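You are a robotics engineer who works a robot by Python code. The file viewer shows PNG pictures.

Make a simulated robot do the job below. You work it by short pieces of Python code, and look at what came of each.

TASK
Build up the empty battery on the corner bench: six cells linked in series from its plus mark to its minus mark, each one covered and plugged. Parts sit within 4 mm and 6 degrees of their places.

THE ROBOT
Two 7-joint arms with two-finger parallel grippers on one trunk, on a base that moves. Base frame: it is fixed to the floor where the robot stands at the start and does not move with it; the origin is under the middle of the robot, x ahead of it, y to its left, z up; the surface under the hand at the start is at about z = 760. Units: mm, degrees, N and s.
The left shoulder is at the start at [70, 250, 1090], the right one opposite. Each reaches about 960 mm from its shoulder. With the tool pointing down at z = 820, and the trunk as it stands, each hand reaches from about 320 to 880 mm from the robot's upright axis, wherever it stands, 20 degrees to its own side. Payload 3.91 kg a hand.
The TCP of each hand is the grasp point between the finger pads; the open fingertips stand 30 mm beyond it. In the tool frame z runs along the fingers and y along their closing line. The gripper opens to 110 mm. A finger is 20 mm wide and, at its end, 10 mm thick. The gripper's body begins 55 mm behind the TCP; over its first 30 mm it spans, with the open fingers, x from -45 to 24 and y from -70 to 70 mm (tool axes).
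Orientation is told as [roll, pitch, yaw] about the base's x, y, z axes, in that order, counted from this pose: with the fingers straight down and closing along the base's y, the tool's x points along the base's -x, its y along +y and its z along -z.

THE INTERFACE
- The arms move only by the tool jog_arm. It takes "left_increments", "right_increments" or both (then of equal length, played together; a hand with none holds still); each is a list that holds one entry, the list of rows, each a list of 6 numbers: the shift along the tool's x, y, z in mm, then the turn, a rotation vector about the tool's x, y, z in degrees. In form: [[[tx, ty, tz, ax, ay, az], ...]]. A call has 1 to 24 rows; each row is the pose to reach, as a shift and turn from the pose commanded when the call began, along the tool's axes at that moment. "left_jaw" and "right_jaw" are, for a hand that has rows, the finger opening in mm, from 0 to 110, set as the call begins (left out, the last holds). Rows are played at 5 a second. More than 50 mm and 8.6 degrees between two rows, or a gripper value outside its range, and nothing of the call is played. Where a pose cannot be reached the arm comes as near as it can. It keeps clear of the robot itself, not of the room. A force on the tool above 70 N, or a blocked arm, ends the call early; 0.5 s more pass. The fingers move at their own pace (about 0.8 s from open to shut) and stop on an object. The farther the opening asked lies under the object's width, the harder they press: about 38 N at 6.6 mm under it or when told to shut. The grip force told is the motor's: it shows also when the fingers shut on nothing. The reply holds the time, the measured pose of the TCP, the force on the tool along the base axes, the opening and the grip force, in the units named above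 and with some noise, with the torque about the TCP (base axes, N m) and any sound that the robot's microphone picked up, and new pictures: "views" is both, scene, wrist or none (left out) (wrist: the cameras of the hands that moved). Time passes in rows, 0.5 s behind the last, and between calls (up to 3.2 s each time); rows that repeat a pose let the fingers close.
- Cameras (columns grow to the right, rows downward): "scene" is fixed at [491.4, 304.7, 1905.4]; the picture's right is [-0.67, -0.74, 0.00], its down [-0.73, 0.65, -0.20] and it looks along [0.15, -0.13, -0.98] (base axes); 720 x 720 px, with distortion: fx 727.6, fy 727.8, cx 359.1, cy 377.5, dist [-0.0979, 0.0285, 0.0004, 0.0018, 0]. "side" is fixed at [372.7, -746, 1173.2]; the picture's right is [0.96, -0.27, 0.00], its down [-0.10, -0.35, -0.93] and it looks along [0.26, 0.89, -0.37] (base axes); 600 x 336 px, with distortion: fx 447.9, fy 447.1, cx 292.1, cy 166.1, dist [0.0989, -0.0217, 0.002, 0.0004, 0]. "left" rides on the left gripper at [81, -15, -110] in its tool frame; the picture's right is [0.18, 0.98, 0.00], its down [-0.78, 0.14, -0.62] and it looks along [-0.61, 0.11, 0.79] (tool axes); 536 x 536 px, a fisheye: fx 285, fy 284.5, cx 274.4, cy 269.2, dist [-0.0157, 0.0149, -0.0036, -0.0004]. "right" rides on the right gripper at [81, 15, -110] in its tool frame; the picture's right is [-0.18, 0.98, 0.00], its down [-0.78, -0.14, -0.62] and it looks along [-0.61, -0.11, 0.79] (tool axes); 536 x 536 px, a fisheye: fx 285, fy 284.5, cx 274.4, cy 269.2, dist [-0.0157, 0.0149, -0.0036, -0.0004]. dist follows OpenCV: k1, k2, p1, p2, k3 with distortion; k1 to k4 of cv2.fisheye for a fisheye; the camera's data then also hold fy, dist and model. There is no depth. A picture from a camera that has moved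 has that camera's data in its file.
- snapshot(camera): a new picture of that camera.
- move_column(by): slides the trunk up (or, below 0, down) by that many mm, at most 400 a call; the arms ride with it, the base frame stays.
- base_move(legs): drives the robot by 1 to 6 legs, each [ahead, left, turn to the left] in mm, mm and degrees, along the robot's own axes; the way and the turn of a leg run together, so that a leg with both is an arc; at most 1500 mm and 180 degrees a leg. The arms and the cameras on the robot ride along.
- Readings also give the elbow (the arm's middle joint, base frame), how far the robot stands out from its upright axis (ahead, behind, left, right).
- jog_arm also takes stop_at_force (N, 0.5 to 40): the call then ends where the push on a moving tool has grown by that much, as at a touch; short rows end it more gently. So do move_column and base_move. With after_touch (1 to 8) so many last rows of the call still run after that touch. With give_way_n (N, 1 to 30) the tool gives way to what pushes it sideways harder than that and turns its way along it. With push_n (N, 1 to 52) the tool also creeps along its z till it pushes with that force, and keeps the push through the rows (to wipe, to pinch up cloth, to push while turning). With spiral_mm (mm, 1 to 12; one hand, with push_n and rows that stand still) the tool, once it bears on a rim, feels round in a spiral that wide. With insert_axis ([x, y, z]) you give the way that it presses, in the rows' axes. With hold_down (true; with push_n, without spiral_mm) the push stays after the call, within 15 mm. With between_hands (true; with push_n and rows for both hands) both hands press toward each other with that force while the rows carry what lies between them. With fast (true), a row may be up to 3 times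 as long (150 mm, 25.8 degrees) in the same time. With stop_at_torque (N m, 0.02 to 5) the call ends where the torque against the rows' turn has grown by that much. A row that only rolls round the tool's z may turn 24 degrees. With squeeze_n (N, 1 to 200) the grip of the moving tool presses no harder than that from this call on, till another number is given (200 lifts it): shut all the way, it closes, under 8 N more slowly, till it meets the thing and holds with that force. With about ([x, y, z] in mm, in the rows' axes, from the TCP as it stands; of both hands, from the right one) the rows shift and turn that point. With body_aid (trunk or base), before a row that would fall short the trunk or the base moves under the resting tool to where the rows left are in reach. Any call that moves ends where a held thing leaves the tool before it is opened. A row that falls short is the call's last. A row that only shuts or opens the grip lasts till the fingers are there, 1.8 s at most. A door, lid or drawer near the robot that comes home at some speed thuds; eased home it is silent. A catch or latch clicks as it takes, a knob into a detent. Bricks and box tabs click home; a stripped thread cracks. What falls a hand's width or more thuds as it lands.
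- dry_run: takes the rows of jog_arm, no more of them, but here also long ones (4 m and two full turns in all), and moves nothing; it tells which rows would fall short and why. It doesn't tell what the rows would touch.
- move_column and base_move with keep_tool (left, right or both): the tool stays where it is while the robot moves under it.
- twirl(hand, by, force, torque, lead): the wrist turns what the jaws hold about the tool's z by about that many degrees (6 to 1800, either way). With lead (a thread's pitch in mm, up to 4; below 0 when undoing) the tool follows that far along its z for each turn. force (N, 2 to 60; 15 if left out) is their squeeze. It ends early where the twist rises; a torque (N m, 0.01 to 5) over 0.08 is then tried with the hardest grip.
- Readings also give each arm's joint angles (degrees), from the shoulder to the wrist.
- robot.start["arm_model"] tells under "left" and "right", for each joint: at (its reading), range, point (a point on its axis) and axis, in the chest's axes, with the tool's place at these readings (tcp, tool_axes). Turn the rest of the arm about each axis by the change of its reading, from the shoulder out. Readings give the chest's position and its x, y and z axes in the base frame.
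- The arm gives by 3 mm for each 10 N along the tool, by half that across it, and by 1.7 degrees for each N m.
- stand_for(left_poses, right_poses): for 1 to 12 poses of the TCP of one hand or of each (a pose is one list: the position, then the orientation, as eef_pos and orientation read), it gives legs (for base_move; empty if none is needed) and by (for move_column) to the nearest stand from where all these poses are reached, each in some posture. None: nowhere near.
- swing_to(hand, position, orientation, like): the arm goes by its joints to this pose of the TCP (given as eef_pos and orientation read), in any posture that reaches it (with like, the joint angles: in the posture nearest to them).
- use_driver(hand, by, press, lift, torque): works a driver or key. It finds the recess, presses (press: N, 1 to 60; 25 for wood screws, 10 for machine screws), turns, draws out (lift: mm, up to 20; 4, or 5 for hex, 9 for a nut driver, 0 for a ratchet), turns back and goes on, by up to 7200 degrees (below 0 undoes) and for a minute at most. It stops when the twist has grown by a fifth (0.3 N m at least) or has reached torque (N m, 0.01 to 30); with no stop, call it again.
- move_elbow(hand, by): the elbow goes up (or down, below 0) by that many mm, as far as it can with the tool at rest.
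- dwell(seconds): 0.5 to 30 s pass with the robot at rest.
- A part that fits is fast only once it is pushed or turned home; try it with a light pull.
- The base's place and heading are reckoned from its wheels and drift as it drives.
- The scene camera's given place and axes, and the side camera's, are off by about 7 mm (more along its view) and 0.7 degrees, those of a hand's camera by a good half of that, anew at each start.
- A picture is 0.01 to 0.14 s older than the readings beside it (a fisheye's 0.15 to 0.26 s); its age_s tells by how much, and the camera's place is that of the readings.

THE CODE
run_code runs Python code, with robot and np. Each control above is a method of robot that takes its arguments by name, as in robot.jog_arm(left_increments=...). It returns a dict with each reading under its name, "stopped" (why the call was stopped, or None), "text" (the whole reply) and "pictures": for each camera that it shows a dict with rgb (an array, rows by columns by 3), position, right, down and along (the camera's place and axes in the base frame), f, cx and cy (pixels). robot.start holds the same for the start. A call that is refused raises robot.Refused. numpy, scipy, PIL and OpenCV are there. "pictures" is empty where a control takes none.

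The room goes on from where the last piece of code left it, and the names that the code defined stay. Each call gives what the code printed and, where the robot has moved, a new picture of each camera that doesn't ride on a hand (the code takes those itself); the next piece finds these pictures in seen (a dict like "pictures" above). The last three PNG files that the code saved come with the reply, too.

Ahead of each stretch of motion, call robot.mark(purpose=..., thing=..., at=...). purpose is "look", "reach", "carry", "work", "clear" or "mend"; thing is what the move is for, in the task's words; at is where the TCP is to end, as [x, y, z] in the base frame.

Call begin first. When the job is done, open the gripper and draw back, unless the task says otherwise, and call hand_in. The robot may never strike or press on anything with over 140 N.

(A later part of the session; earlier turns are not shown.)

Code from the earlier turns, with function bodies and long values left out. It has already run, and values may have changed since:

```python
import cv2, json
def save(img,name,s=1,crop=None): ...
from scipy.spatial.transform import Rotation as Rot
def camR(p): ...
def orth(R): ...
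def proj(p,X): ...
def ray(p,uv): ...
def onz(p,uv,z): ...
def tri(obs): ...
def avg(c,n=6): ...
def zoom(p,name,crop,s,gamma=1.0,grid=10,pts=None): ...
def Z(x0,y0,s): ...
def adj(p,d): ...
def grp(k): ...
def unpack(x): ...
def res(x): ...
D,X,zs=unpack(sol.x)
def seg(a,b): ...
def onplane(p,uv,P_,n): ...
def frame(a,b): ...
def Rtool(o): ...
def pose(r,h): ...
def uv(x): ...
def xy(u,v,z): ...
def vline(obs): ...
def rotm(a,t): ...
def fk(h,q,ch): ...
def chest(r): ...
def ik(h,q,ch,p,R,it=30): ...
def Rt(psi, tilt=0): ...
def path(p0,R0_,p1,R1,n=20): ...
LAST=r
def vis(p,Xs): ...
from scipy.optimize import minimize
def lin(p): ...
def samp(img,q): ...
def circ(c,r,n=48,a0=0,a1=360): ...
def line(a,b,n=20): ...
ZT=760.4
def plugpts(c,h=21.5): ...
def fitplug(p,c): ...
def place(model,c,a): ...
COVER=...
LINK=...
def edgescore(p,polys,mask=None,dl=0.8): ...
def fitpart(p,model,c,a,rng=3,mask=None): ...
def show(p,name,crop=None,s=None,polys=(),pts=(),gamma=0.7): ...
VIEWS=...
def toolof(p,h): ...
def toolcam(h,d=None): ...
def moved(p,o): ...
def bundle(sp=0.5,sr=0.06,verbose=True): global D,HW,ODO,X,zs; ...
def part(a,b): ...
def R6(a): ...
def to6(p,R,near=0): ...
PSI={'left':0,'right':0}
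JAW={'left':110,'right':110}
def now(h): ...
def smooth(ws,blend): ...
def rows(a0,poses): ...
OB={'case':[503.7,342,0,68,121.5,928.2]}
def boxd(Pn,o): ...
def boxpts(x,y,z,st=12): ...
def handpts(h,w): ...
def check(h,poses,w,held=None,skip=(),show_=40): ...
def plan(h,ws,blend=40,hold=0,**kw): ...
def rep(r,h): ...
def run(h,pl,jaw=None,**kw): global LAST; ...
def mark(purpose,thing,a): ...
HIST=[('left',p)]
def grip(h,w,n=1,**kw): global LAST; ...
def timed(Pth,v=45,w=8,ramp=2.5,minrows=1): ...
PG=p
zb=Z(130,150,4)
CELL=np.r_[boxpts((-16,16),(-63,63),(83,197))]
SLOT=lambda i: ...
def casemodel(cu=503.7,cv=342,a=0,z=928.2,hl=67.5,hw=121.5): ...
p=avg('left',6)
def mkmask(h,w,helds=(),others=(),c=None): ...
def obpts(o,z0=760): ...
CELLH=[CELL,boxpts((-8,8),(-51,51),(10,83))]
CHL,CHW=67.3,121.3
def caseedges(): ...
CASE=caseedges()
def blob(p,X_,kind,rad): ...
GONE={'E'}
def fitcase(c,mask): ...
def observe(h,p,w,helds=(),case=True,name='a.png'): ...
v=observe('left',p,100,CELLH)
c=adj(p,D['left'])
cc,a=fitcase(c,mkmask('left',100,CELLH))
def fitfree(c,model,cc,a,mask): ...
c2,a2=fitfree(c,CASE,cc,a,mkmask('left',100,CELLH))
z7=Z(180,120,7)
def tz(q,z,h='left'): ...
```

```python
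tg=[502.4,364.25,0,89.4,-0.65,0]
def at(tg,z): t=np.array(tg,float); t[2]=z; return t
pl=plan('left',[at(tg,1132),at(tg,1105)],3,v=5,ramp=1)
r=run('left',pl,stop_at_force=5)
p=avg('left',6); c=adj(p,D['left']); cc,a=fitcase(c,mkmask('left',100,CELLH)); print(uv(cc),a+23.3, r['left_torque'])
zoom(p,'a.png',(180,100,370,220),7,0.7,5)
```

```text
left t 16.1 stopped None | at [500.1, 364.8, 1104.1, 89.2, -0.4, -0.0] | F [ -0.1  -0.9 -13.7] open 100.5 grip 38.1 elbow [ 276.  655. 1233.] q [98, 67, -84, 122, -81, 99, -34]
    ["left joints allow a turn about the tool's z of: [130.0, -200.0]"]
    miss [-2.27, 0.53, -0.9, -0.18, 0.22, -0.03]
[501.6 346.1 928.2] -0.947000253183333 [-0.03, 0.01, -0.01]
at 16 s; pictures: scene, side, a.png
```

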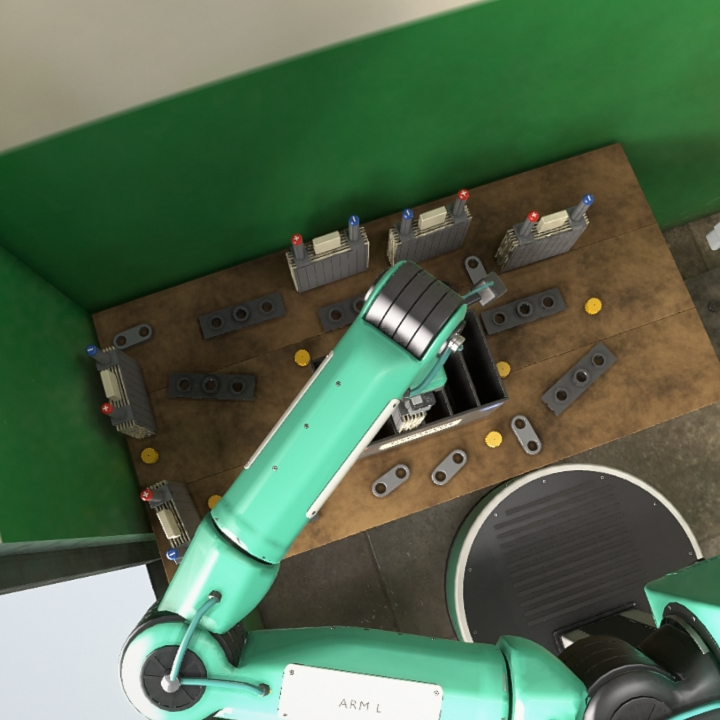

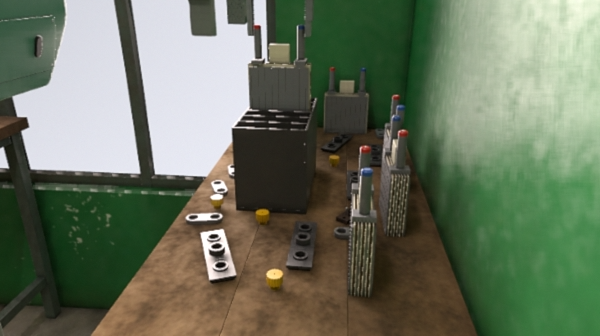

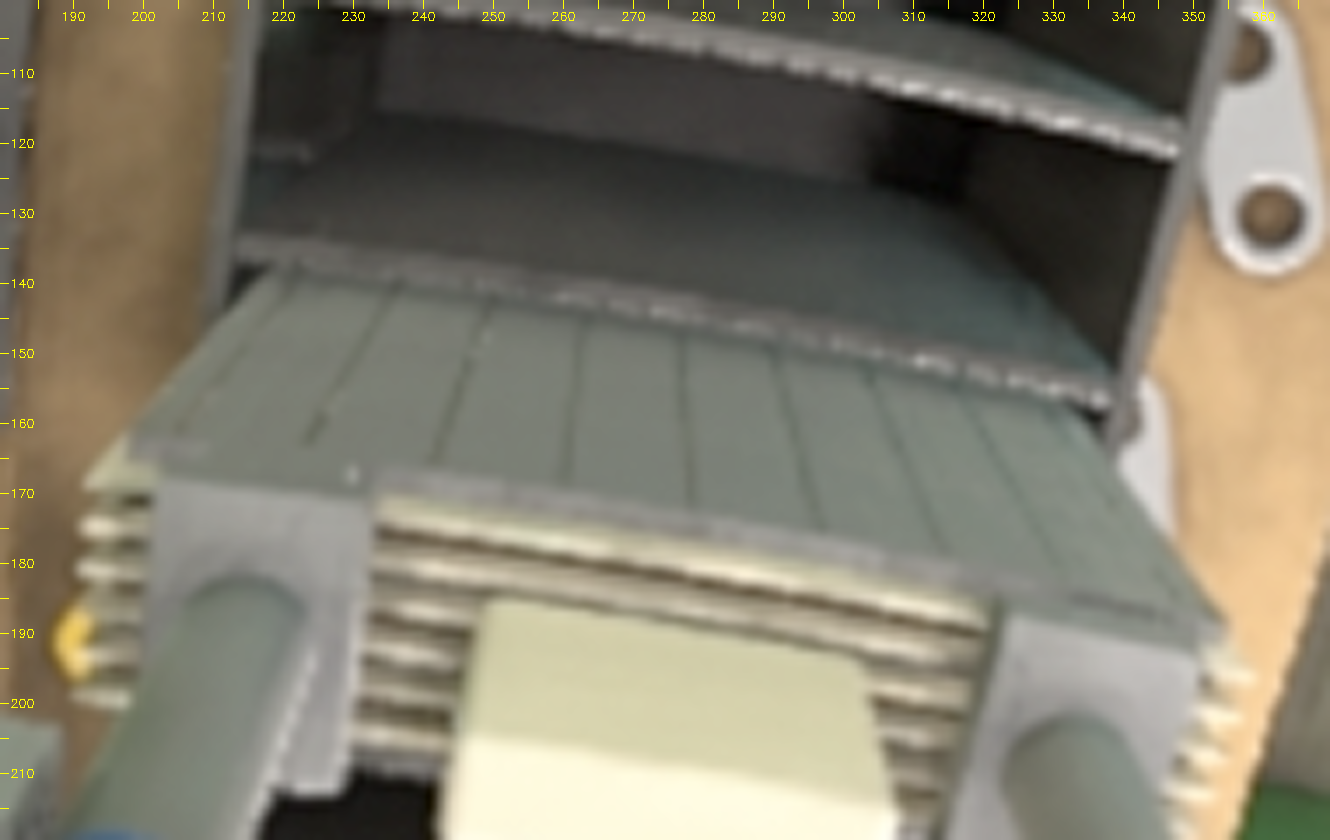

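```python
z8=Z(180,100,7)
print('slot corners',tz([z8(232,258),z8(1112,410)],175.9).round(2).tolist())
print('plate ends, groove',onplane(toolcam('left'),[z8(272,266),z8(1065,404),z8(683,330)],[14.5,0,0],np.array([1.,0,0])).round(2).tolist(), tz([z8(272,266),z8(1065,404),z8(683,330)],175.9).round(2).tolist())
t_,R_=toolof(p,'left'); print('fit slot in tool',((cc+xy(0.3,20,0)-t_)@R_))
show(c,'a.png',(190,0,400,250),5,place(CASE,cc,a))
print(r['left_eef_pos'],uv(r['left_eef_pos']),r['left_orientation'])
```

```text
slot corners [[15.82, -66.04, 175.9], [16.38, 64.36, 175.9]]
plate ends, groove [[14.5, -60.6, 179.46], [14.5, 58.4, 180.66], [14.5, 0.04, 177.28]] [[15.31, -60.06, 175.9], [15.57, 57.18, 175.9], [14.82, -0.04, 175.9]]
fit slot in tool [ -2.7  -1.8 175.9]
a.png crop (190, 0, 400, 250) s 5
[602.8, 134.8, 1103.8] [ 500.3  362.2 1103.8] [0.1, 0.5, 65.9]
at 16 s; pictures: a.png
```

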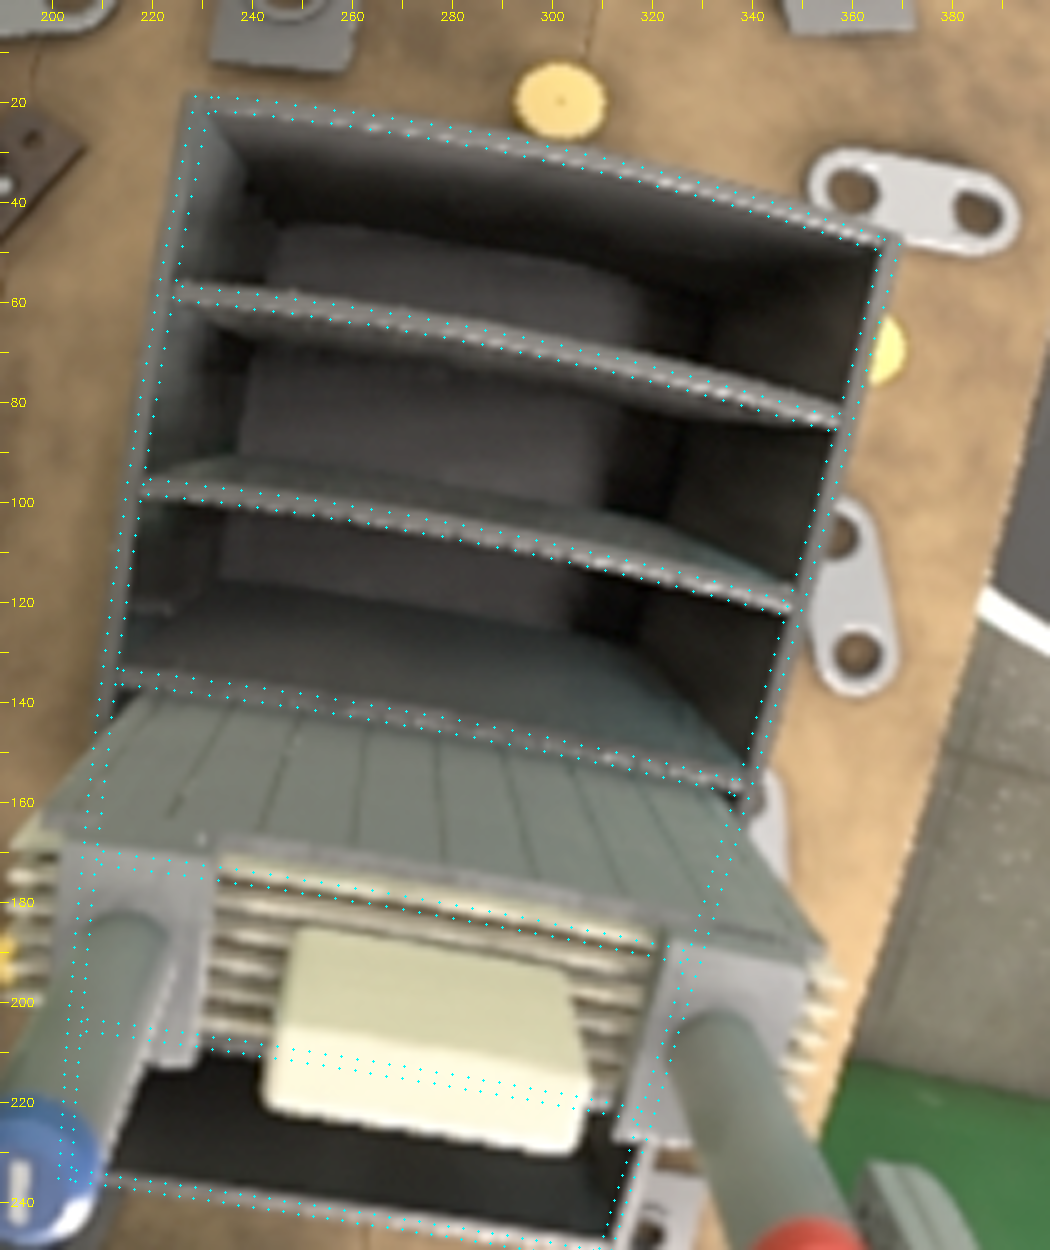

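```python
CHL,CHW=68.0,121.5; CASE=caseedges()
a0=now('left'); tg=a0+[1.2,0.7,0,-0.1,0,0]
pl=(a0,timed(smooth([a0,at(tg,1090),at(tg,972)],8),v=22,ramp=2))
r=run('left',pl)
p=avg('left',6); c=adj(p,D['left']); cc,a=fitcase(c,mkmask('left',100,CELLH)); print(uv(cc),a+23.3, r['left_torque'])
t_,R_=toolof(p,'left'); print('fit slot in tool',((cc+xy(0.3,20,0)-t_)@R_))
show(c,'a.png',(90,0,480,340),3.5,place(CASE,cc,a))
```

```text
left t 18.3 stopped None | at [502.3, 365.2, 972.8, 89.4, -0.5, -0.1] | F [ -0.2  -1.  -13.5] open 100.5 grip 38.0 elbow [ 271.  656. 1196.] q [86, 68, -93, 122, -94, 85, -35]
    ["left joints allow a turn about the tool's z of: [130.0, -200.0]"]
    miss [0.92, -0.29, 0.79, 0.24, -0.09, -0.07]
[501.6 343.3 928.2] -0.18769586748377876 [-0.07, 0.05, 0.11]
fit slot in tool [ 1.5  0.3 44.6]
a.png crop (90, 0, 480, 340) s 3.5
at 18 s; pictures: scene, side, a.png
```

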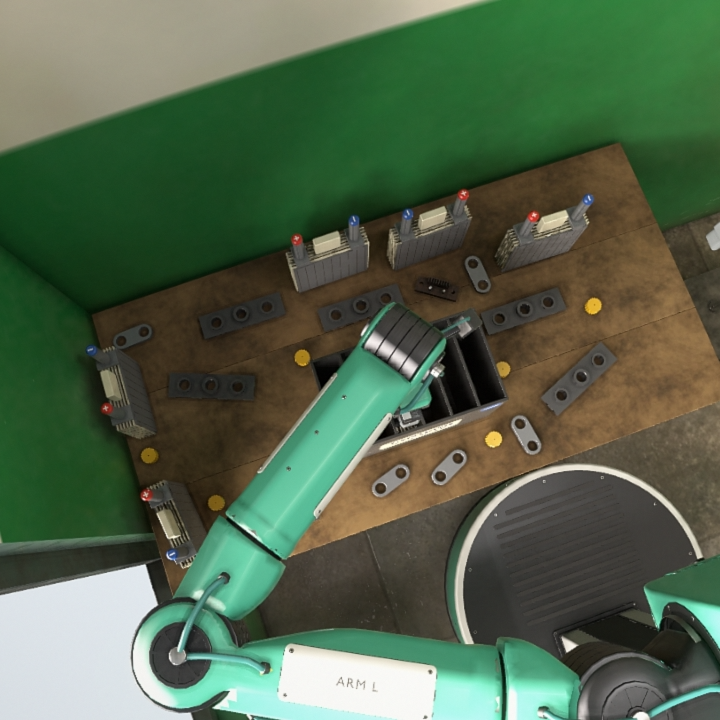

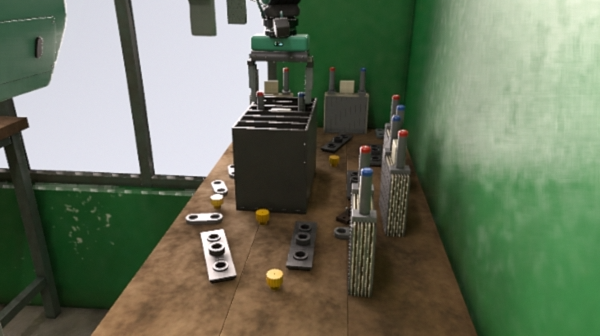

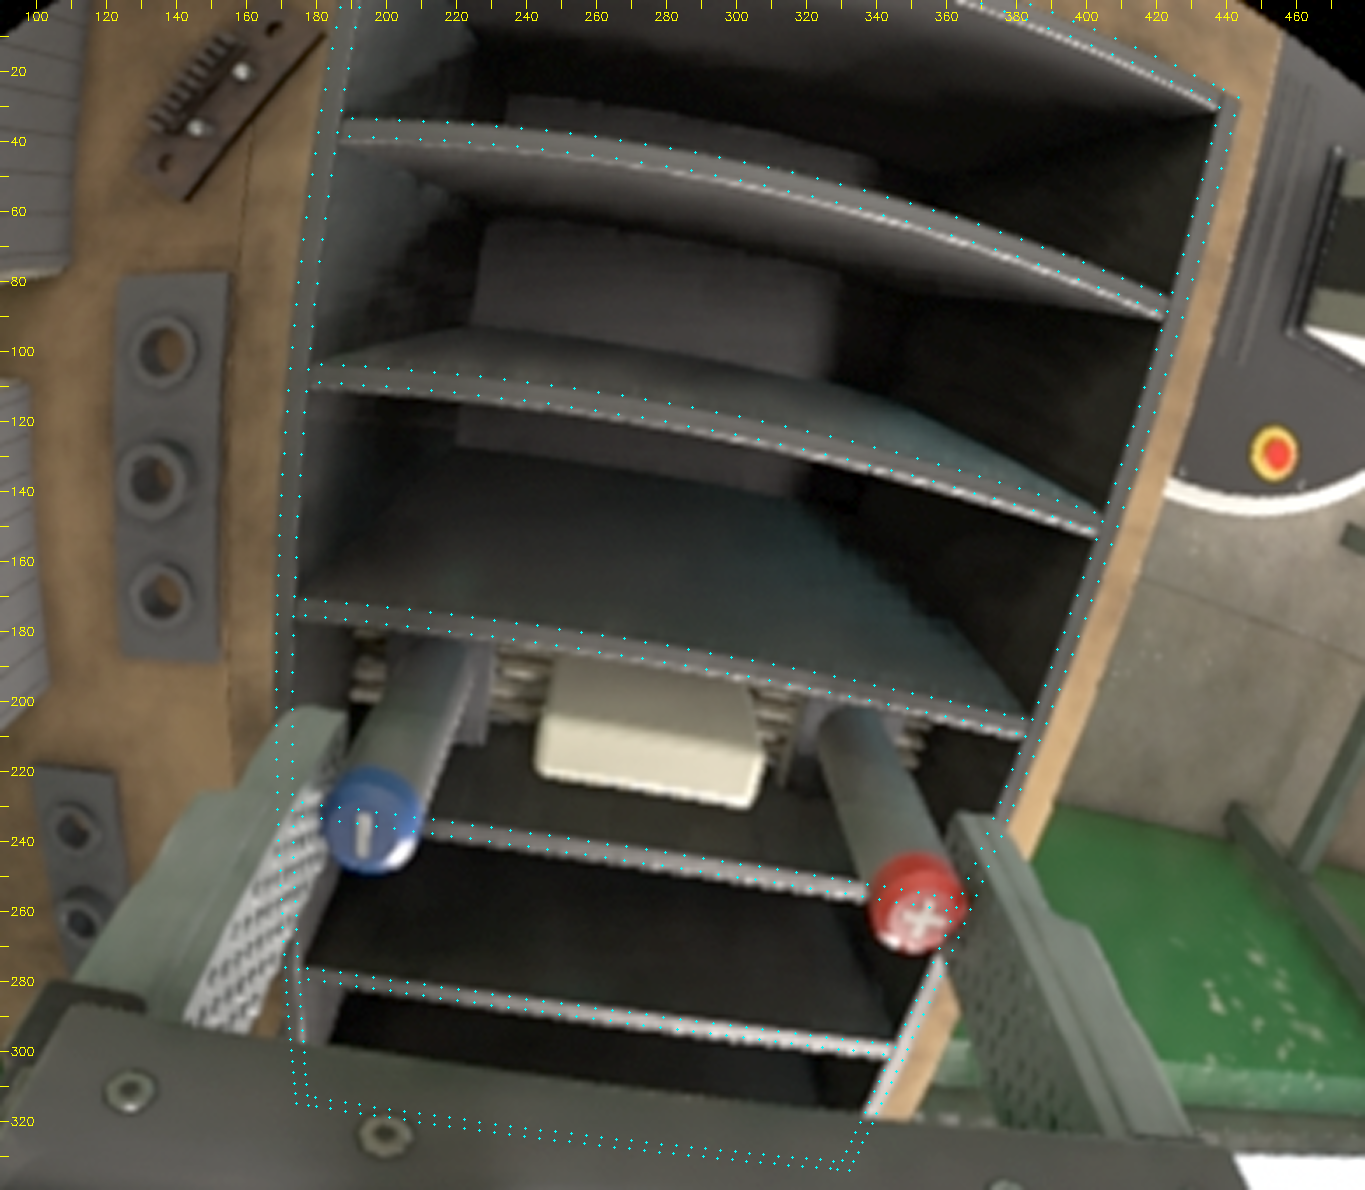

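```python
def fit6(h,p,mask,model,c0,a0,extra=None):
    # pose of the case as seen from this picture; returns the corrected camera (case held at c0,a0)
    c=adj(p,D[h]); polys=place(model,c0,a0)+(extra or [])
    def cam(x):
        q=dict(c); Rr=Rot.from_rotvec(np.radians(x[3:])).as_matrix(); piv=np.array(c0)
        q['position']=piv+Rr@(c['position']-piv)+x[:3]
        for k in('right','down','along'): q[k]=Rr@c[k]
        return q
    f=lambda x:-edgescore(cam(x),polys,mask)+0.25*((x[3:5]/0.2)**2).sum()+0.25*(x[2]/1.2)**2
    g=np.arange(-3,3.1,1); b=min((f(np.array([i,j,0,0,0,0.])),i,j) for i in g for j in g); x=np.array([b[1],b[2],0,0,0,0.])
    for it in range(2):
        s=minimize(f,x,method='Nelder-Mead',options=dict(initial_simplex=x+np.r_[np.zeros((1,6)),np.diag([.6,.6,1,.2,.2,.3])],xatol=.02,fatol=.01,maxfev=700)); x=s.x
    return cam(x),x
CC=xy(502.3,344.0,928.2); CA=-23.3-0.5
def truepose(h,q):
    R=orth(camR(q)).T@camR(toolcam(h)); return to6(q['position']-R@toolcam(h)['position'],R,PSI[h])
q,x=fit6('left',p,mkmask('left',100,CELLH),CASE,CC,CA); print(x.round(2).tolist(),truepose('left',q).round(2).tolist())
show(q,'a.png',(90,0,480,340),3.5,place(CASE,CC,CA))
q,x=fit6('left',HIST[-1][1],mkmask('left',100,CELLH),CASE,CC,CA); print(x.round(2).tolist(),truepose('left',q).round(2).tolist())
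def slot(i,du=0): return uv(place([np.array([[du,100-40*(i-1),0]])],CC,CA)[0][0])
print(slot(3))
```

```text
[0.11, -0.71, 0.06, 0.21, -0.18, 0.02] [502.56, 364.39, 972.94, 89.38, -0.27, -0.02]
a.png crop (90, 0, 480, 340) s 3.5
[0.06, -0.59, 1.25, 0.1, -0.0, 0.07] [504.77, 361.55, 1141.62, 89.86, -0.02, -0.08]
[502.5 364.  928.2]
at 18 s; pictures: a.png
```

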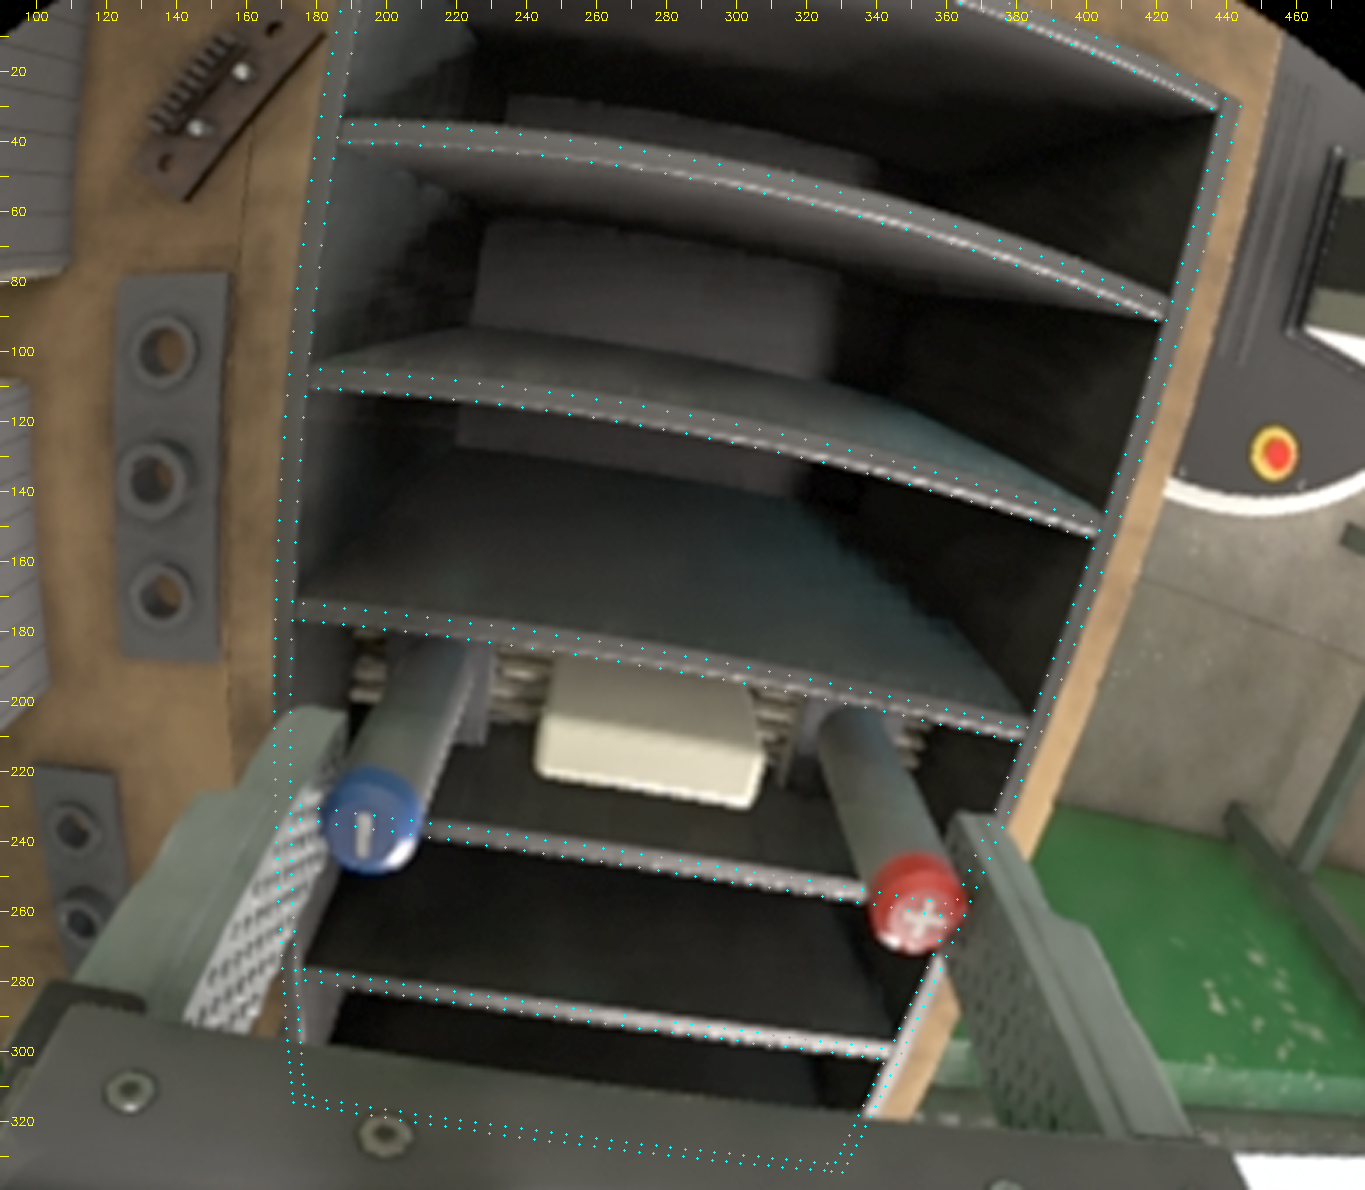

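```python
a0=now('left'); tg=a0+[0,-0.8,0,0,-0.2,0]
pl=(a0,timed(smooth([a0,at(tg,967),at(tg,953)],2),v=2.5,ramp=1))
r=run('left',pl,stop_at_force=8)
p=avg('left',6); q,x=fit6('left',p,mkmask('left',100,CELLH),CASE,CC,CA); print(x.round(2).tolist(),truepose('left',q).round(2).tolist())
show(q,'a.png',(150,120,420,320),5,place(CASE,CC,CA))
```

```text
left t 20.1 stopped stopped in row 6 (left hand): the force on the tool changed by as much as was asked; the commanded pose now lies on the row's line, as far along as the tool got | at [503.7, 364.7, 965.2, 89.1, -0.4, -0.0] | F [ -0.    0.1 -10.5] open 100.5 grip 38.3 elbow [ 273.  656. 1195.] q [85, 67, -93, 122, -95, 84, -35]
    ["left joints allow a turn about the tool's z of: [130.0, -200.0]", "stopped in row 6 (left hand): the force on the tool changed by as much as was asked; the commanded pose now lies on the row's line, as far along as the tool got"]
    miss [1.43, 0.33, 12.15, -0.22, 0.33, 0.07]
[-1.18, -0.78, -0.73, -0.07, 0.05, 0.13] [502.87, 363.6, 964.39, 89.27, -0.48, -0.05]
a.png crop (150, 120, 420, 320) s 5
at 20 s; pictures: scene, side, a.png
```

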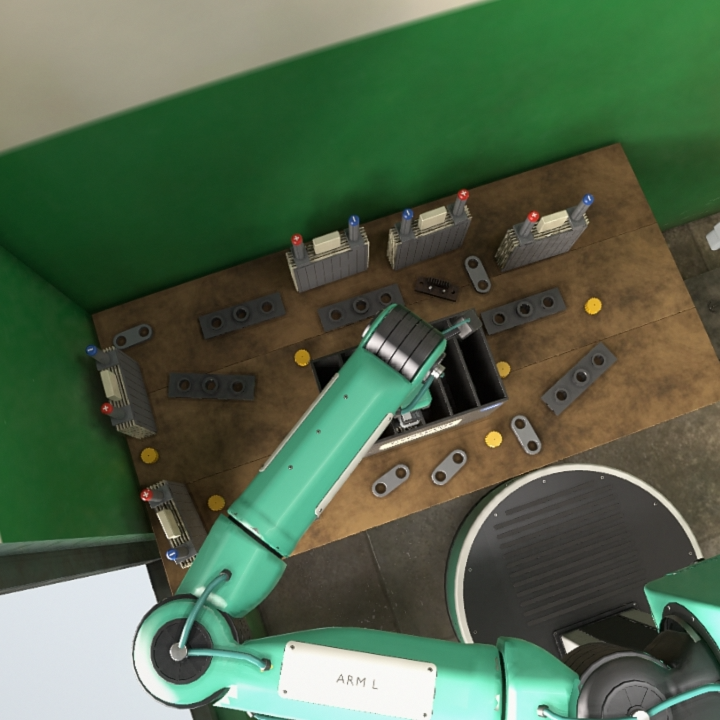

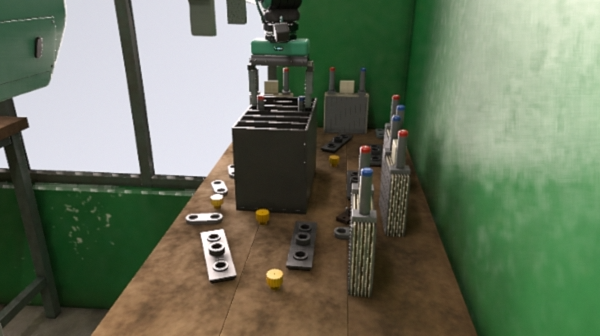

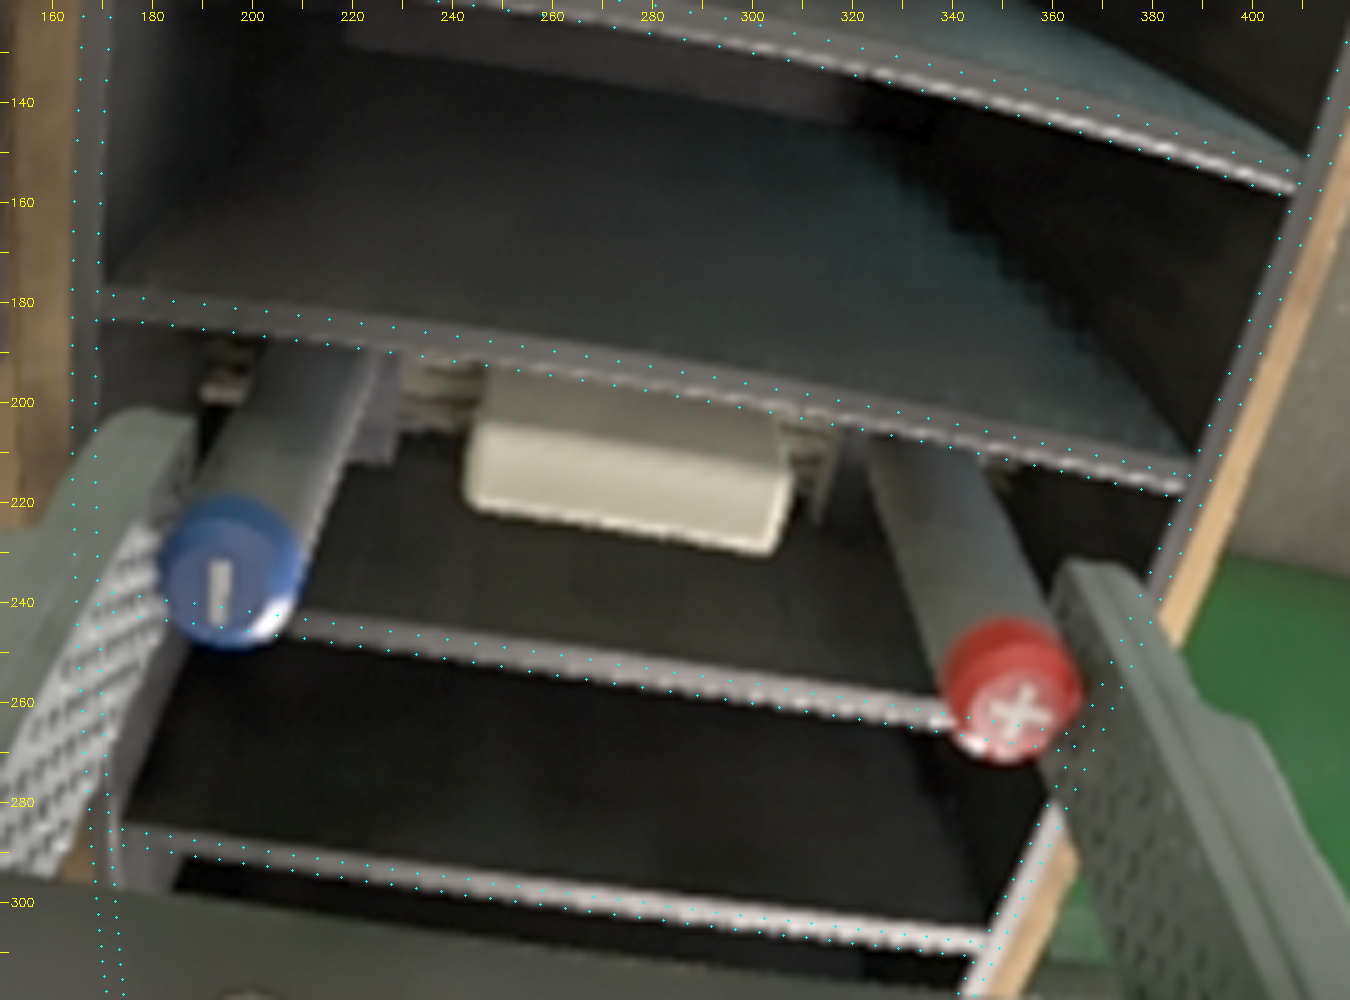

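```python
def tcp_for(pt,psi,tilt,zo):
    R=Rt(psi,tilt); return np.r_[np.array(pt,float)-uv(R[:,2]*zo),psi,tilt,0]
def up(a,d): b=np.array(a,float); b[2]+=d; return b
def putcell(k,i):
    s=slot(i); OB.pop(k,None); OB[k+'p']=[s[0],s[1],-.5,51,8,954.5]; GONE.add(k)
putcell('E',3)
gF=tcp_for([422.6,720.6,ZT+177],97.7,10,20)
a0=now('left')
pl=plan('left',[up(a0,60),up(gF,75),up(gF,45)],[30,25],hold=2)
check('left',pl[1][4:],110)
mark('clear','cell',up(a0,60))
r=grip('left',110)
pl=plan('left',[up(a0,60),up(gF,75),up(gF,45)],[30,25])
mark('reach','cell',gF); r=run('left',pl)
p=avg('left',6); c=adj(p,D['left'])
zoom(p,'a.png',(130,100,430,340),4,0.7,10,vis(c,list(X.values())))
```

```text
left 12 rows; ik err 0.0 q end [  90.   99.  -93.  103. -100.   89.  -77.] j6 max 94 j7 -78..-38 elbow [  58.  694. 1209.]
  near: {'elbow/left': 15, 'fing/Fp': 23, 'body/left': 33}
left t 21.5 stopped None | at [502.4, 364.0, 964.6, 89.3, -0.7, 0.3] | F [0.8 0.4 0.2] open 109.9 grip 0.1 elbow [ 272.  656. 1193.] q [85, 67, -93, 122, -96, 84, -35]
    ['left_mean force: [0.01, -0.1, -1.34]', 'right_mean force: [-0.28, 0.09, -0.05]', "left joints allow a turn about the tool's z of: [130.0, -200.0]"]
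left t 24.8 stopped None | at [420.2, 717.9, 1003.0, 97.6, 10.1, -0.1] | F [-0.2 -0.2  0.9] open 109.9 grip 0.1 elbow [  55.  692. 1212.] q [83, 100, -86, 104, -99, 89, -77]
    ["left joints allow a turn about the tool's z of: [90.0, -250.0]"]
    miss [-2.91, 0.7, 0.89, -0.14, 0.06, -0.15]
at 25 s; pictures: scene, side, a.png
```

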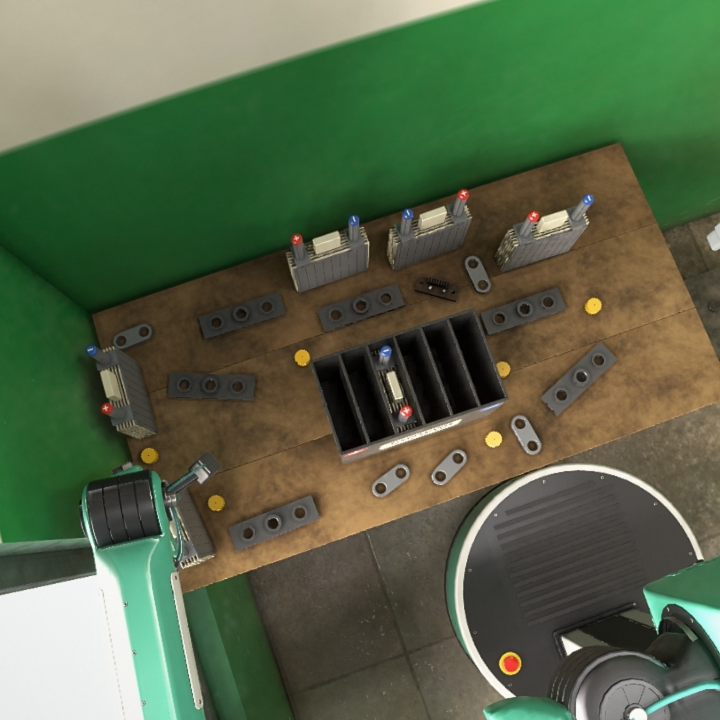

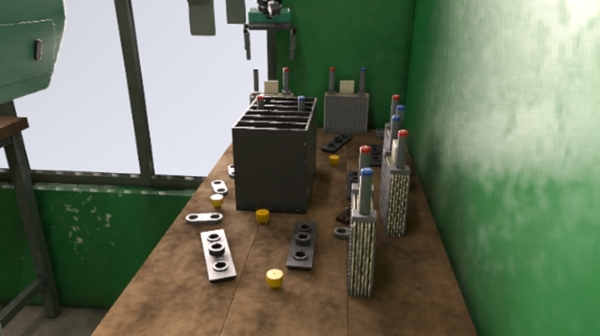

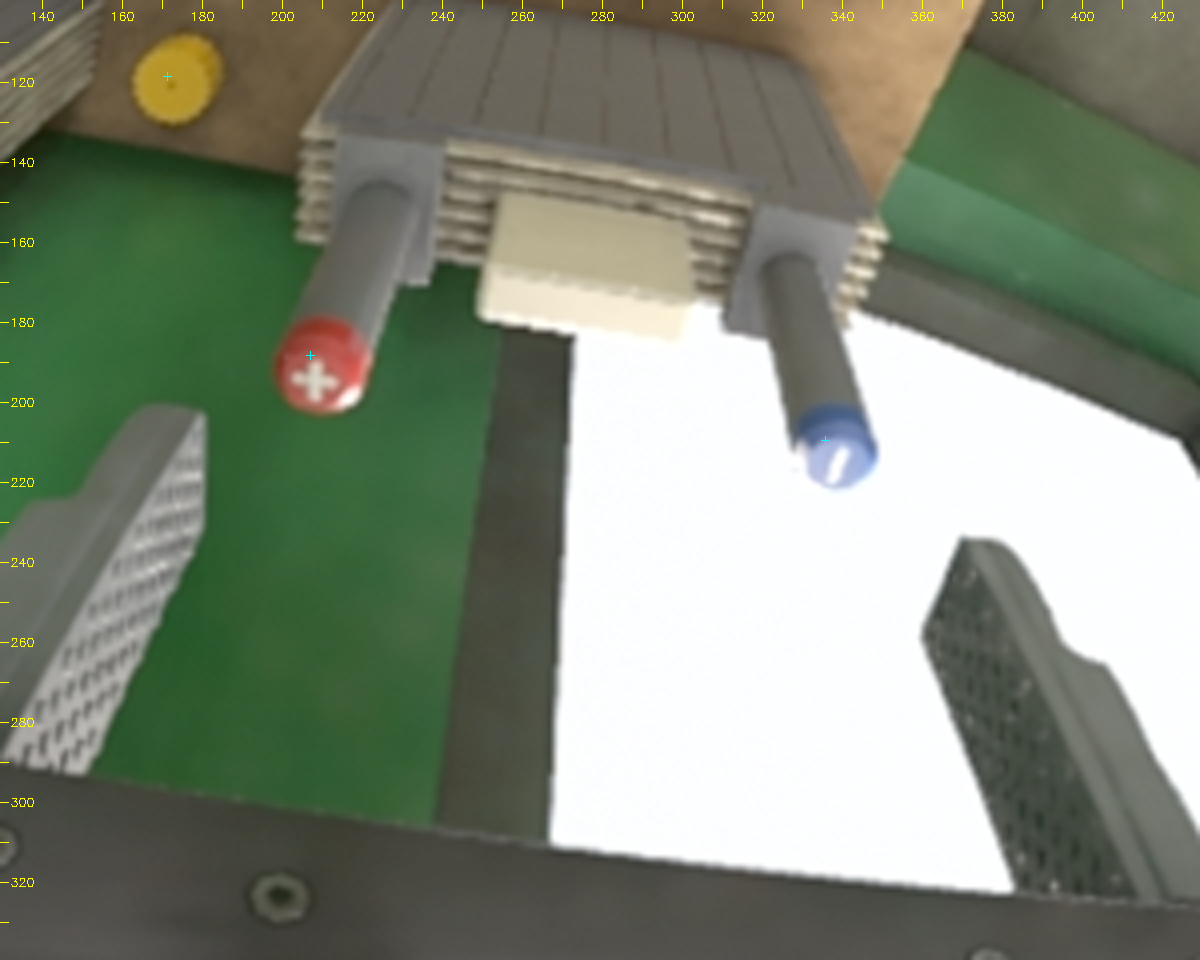

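```python
def cellpolys(R,t,campos,body=True):
    # cell frame: x along, y across, z up from its foot
    e=(np.array(campos)-t)@R; sy=np.sign(e[1]); L=[]
    for s in(1,-1):
        d=e[:2]-[s*43,0]; d/=np.linalg.norm(d); n=np.array([-d[1],d[0]])*7.2
        for k in(1,-1): L.append(line([s*43+k*n[0],k*n[1],128],[s*43+k*n[0],k*n[1],180],22))
        an=np.degrees(np.arctan2(d[1],d[0]))
        L.append(circ([s*43,0,178.5],7.2,12,an-70,an+70)); L.append(circ([s*43,0,185],6.6,12,an+110,an+250))
    L+=[line([-19,-sy*5,150],[19,-sy*5,150],20),line([-19,sy*5,150],[19,sy*5,150],20)]
    for s in(1,-1): L+=[line([s*20,-5,150],[s*20,5,150],5),line([s*20,sy*5,120],[s*20,sy*5,150],10)]
    if body: L+=[line([-56,sy*16.3,0],[56,sy*16.3,0],50)]
    return [t+P_@R.T for P_ in L]
def fitcell(c,R,t,dofs,mask=None,pivot=(0,0,177),body=True,rng=3):
    # dofs: indices into (x,y,z,rx,ry,rz) in the cell's frame
    pv=np.array(pivot,float)
    def ps(x):
        f=np.zeros(6); f[dofs]=x; R2=R@Rot.from_rotvec(np.radians(f[3:])).as_matrix(); return R2,t+R@(pv+f[:3])-R2@pv
    f=lambda x:-edgescore(c,cellpolys(*ps(x),c['position'],body),mask)
    n=len(dofs); g=np.arange(-rng,rng+.1,1.); b=min((f(np.r_[i,j,np.zeros(n-2)]),i,j) for i in g for j in g); x=np.r_[b[1],b[2],np.zeros(n-2)]
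    for it in range(2): x=minimize(f,x,method='Nelder-Mead',options=dict(initial_simplex=x+np.r_[np.zeros((1,n)),np.eye(n)*.6],xatol=.02,fatol=.005)).x
    return (*ps(x),x)
def Rz(a): return Rot.from_euler('z',a,degrees=True).as_matrix()
def seecell(h,k,name='a.png'):
    p=avg(h,6); c=adj(p,D[h]); m,a=part(k+'r',k+'b'); m[2]=ZT
    R,t,x=fitcell(c,Rz(a),m,[0,1,5,2],mkmask(h,110),rng=4); ang_=np.degrees(np.arctan2(R[1,0],R[0,0]))+23.3
    print(k,'at',uv(t).round(2).tolist(),'ang %.2f'%ang_,'shift',x.round(2).tolist())
    show(c,name,polys=cellpolys(R,t,c['position'])); return uv(t),ang_
z9=Z(130,100,4); print(uv(onz(c,[z9(314,380),z9(839,466)],946.4)))
t,an=seecell('left','F')
```

```text
[[463.4 729.6 946.4]
 [376.6 718.  946.4]]
F at [420.21, 723.35, 761.42] ang 188.41 shift [2.03, -2.16, 0.78, 1.02]
a.png crop (184, 84, 363, 237) s 7
at 25 s; pictures: a.png
```

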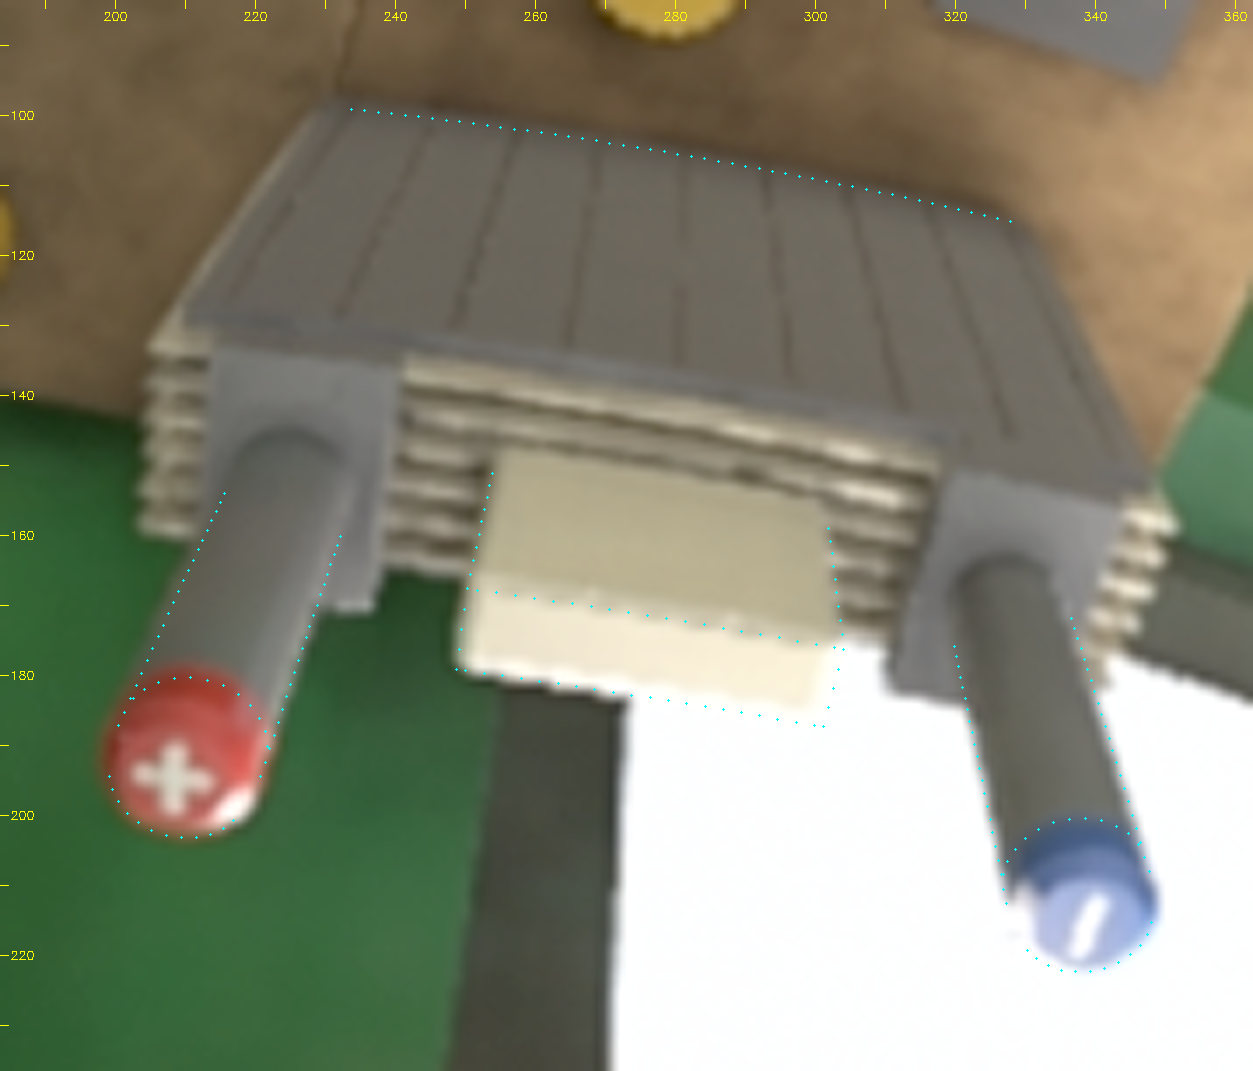

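```python
def cellin(h,g,t,an):
    # pose of the cell in the tool frame, from the grasp pose g and the cell's place
    Rg,pg=R6(g),xy(*g[:3]); return Rg.T@Rz(an-23.3),(xy(t[0],t[1],ZT)-pg)@Rg
def heldpts(H):
    return [H[1]+boxpts((-63,63),(-16.5,16.5),(0,114))@H[0].T,H[1]+boxpts((-51,51),(-8,8),(114,186))@H[0].T]
def tool_for(H,pos,an,near):
    Rw=Rz(an-23.3); R=Rw@H[0].T; return to6(xy(*pos)-R@H[1],R,near)
gF=tcp_for([420.1,723.2,ZT+177],97.8,10,20)
r=run('left',plan('left',[gF],ramp=2)); r=grip('left',0)
H=cellin('left',gF,[420.1,723.2],187.8)
s=slot(2); pre=tool_for(H,[s[0],s[1],942],179.5,90); print(pre)
a0=now('left'); w1=up(a0,60); w2=up(pre,20); w2[:2]+=[-15,110]
pl=plan('left',[w1,w2,up(pre,20),pre],[50,50,18],v=42)
b=check('left',pl[1],100,np.concatenate(heldpts(H)),skip=('F','Fp'))
```

```text
left t 25.9 stopped None | at [423.6, 717.9, 955.5, 97.7, 9.9, -0.2] | F [-0.3 -0.6  0. ] open 109.9 grip 0.1 elbow [  58.  695. 1214.] q [79, 99, -90, 103, -101, 82, -76]
    ["left joints allow a turn about the tool's z of: [90.0, -240.0]"]
    miss [2.99, -1.85, -1.58, -0.11, -0.1, -0.22]
left t 26.9 stopped None | at [422.9, 718.5, 956.1, 98.0, 9.9, -0.2] | F [-1.2 -1.8 -0.4] open 100.7 grip 38.4 elbow [  58.  695. 1214.] q [79, 99, -89, 103, -101, 82, -75]
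    ['left_mean force: [-1.41, -0.35, 0.15]', 'right_mean force: [-0.05, -0.07, -0.02]', "left joints allow a turn about the tool's z of: [90.0, -240.0]"]
[ 502.8  400.5 1138.7   89.5   10.    -0. ]
left 14 rows; ik err 0.0 q end [ 96.  65. -77. 118. -85. 113. -37.] j6 max 115 j7 -76..-37 elbow [ 284.  650. 1228.]
  near: {'held/table': 7, 'elbow/left': 13, 'held/case': 14, 'held/Ep': 15, 'body/left': 32, 'wrist/left': 39}
at 27 s; pictures: scene, side
```

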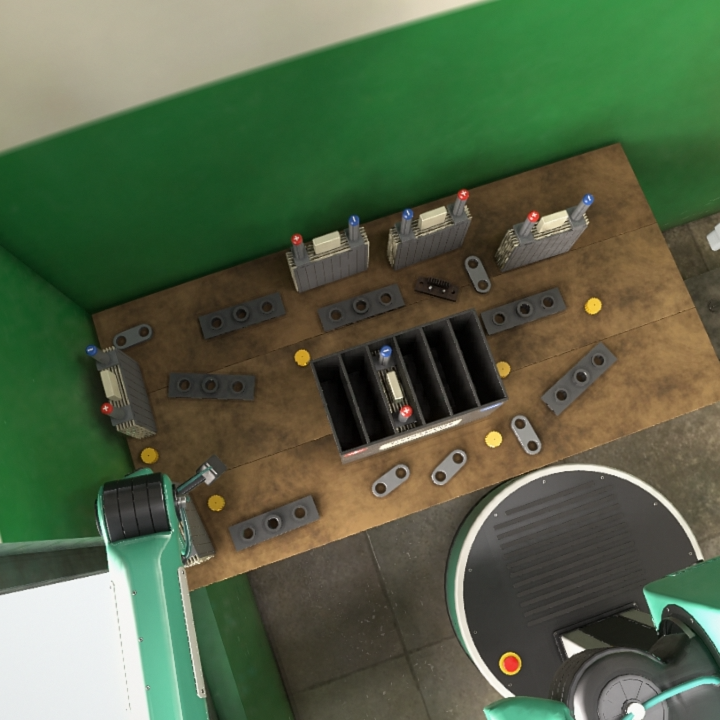

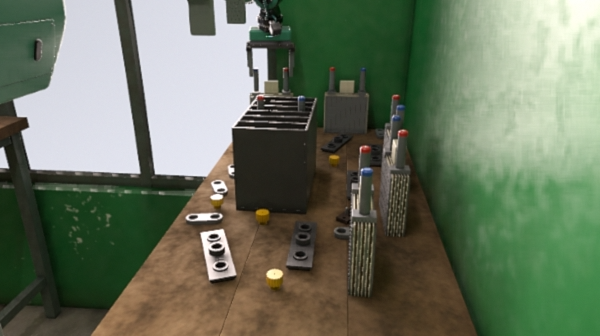

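```python
CMD={'left':np.array([422.9,719.0,956.2,97.8,10,0]),'right':now('right')}
def meas(r,h): return (now(h)+to6(*pose(r,h),PSI[h]))/2
def plan(h,ws,blend=40,a0=None,**kw):
    a0=CMD[h].copy() if a0 is None else np.array(a0,float)
    return a0,timed(smooth([a0]+list(ws),blend),**kw)
def run(h,pl,jaw=None,K=0.25,**kw):
    global LAST
    a0,P_=pl; ref=a0; off=CMD[h]-a0
    for ch_ in np.array_split(P_,int(np.ceil(len(P_)/24))):
        k={h+'_increments':[rows(ref,ch_)]}
        if jaw is not None: k[h+'_jaw']=jaw; JAW[h]=jaw
        r=robot.jog_arm(**k,**kw); LAST=r; ref=ch_[-1]; PSI[h]=ref[3]
        if r['stopped']: break
    rep(r,h); m=meas(r,h); e=m-(P_[-1]+off); print('    miss',e.round(1).tolist())
    if r['stopped']:
        CMD[h]=m if np.abs(e[[0,1,3]]).max()>4 else P_[-1]+off+e*[K,K,1,K,K,K]
    else: CMD[h]=P_[-1]+off+K*e
    return r
def rep(r,h):
    a=now(h); print(h,'t',r['time'],'| at',a.round(1).tolist(),'| F',uv(r[h+'_force']),'open',r[h+'_opening'],'grip',r[h+'_gripper_force'],'elbow',uv(r[h+'_elbow']).round(0),'q',np.round(r[h+'_joint angles']).astype(int).tolist())
    ex=[l for l in r['text'].split('\n') if (not l.startswith(('time','left','right','trunk travel','robot x','stands','chest'))) or l.startswith(h+'_mean')]
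    if ex: print('   ',ex)
    return a
def inhand(h,p,H,dofs,name=None,body=True):
    tc=dict(toolcam(h)); tc['rgb']=p['rgb']
    R,t,x=fitcell(tc,H[0],H[1],dofs,None,body=body,rng=2); print('in hand',x.round(2).tolist())
    if name: show(tc,name,polys=cellpolys(R,t,tc['position'],body))
    return R,t
def cellpose(a,H):
    R=R6(a)@H[0]; t=xy(*a[:3])+R6(a)@H[1]; print('cell foot',uv(t).round(2).tolist(),'posts',uv(t+R[:,2]*186).round(2).tolist(),'ang %.2f'%(np.degrees(np.arctan2(R[1,0],R[0,0]))+23.3))
def locate(h,p,w,helds,name=None,model=None):
    others=[obpts(o,930) for n,o in OB.items() if o[5]>950]
    m=mkmask(h,w,helds,others,adj(p,D[h])); model=CASE if model is None else model
    q,x=fit6(h,p,m,model,CC,CA); a=truepose(h,q); print('true',a.round(2).tolist(),'vs cmd',(a-CMD[h]).round(1).tolist())
    if name: show(q,name,(120,0,440,330),4,place(model,CC,CA))
    return a,q
H=inhand('left',avg('left',4),H,[0,1,2,5])
pre=tool_for(H,[s[0],s[1],942],179.5,90)
a0=CMD['left']; w2=up(pre,20); w2[:2]+=[-15,110]
mark('carry','cell',up(pre,-174)); r=run('left',plan('left',[up(a0,60),w2,up(pre,20),pre],[50,50,18],v=42))
p=avg('left',6); H=inhand('left',p,H,[0,1,3,5],'a.png'); a,q=locate('left',p,100,heldpts(H),'b.png'); cellpose(a,H); print(s)
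```

```text
in hand [0.04, 0.01, 2.24, 0.42]
left t 30.9 | at [503.1, 400.4, 1138.3, 89.3, 9.8, -0.2] | F [  1.    0.1 -15.6] open 100.7 grip 37.9 elbow [ 279.  650. 1244.] q [101, 66, -83, 120, -84, 111, -37]
    miss [0.9, -0.8, 1.3, 0.1, -0.2, -0.2]
in hand [0.23, -0.12, 0.48, -0.35]
a.png crop (166, 91, 379, 288) s 6
true [503.51, 398.55, 1139.2, 89.57, 9.9, -0.23] vs cmd [0.5, -1.8, 2.4, 0.4, -0.0, -0.2]
b.png crop (120, 0, 440, 330) s 4
cell foot [502.49, 400.33, 944.75] posts [503.23, 402.2, 1130.74] ang 179.67
[502.8 404.  928.2]
at 31 s; pictures: scene, side, a.png, b.png
```

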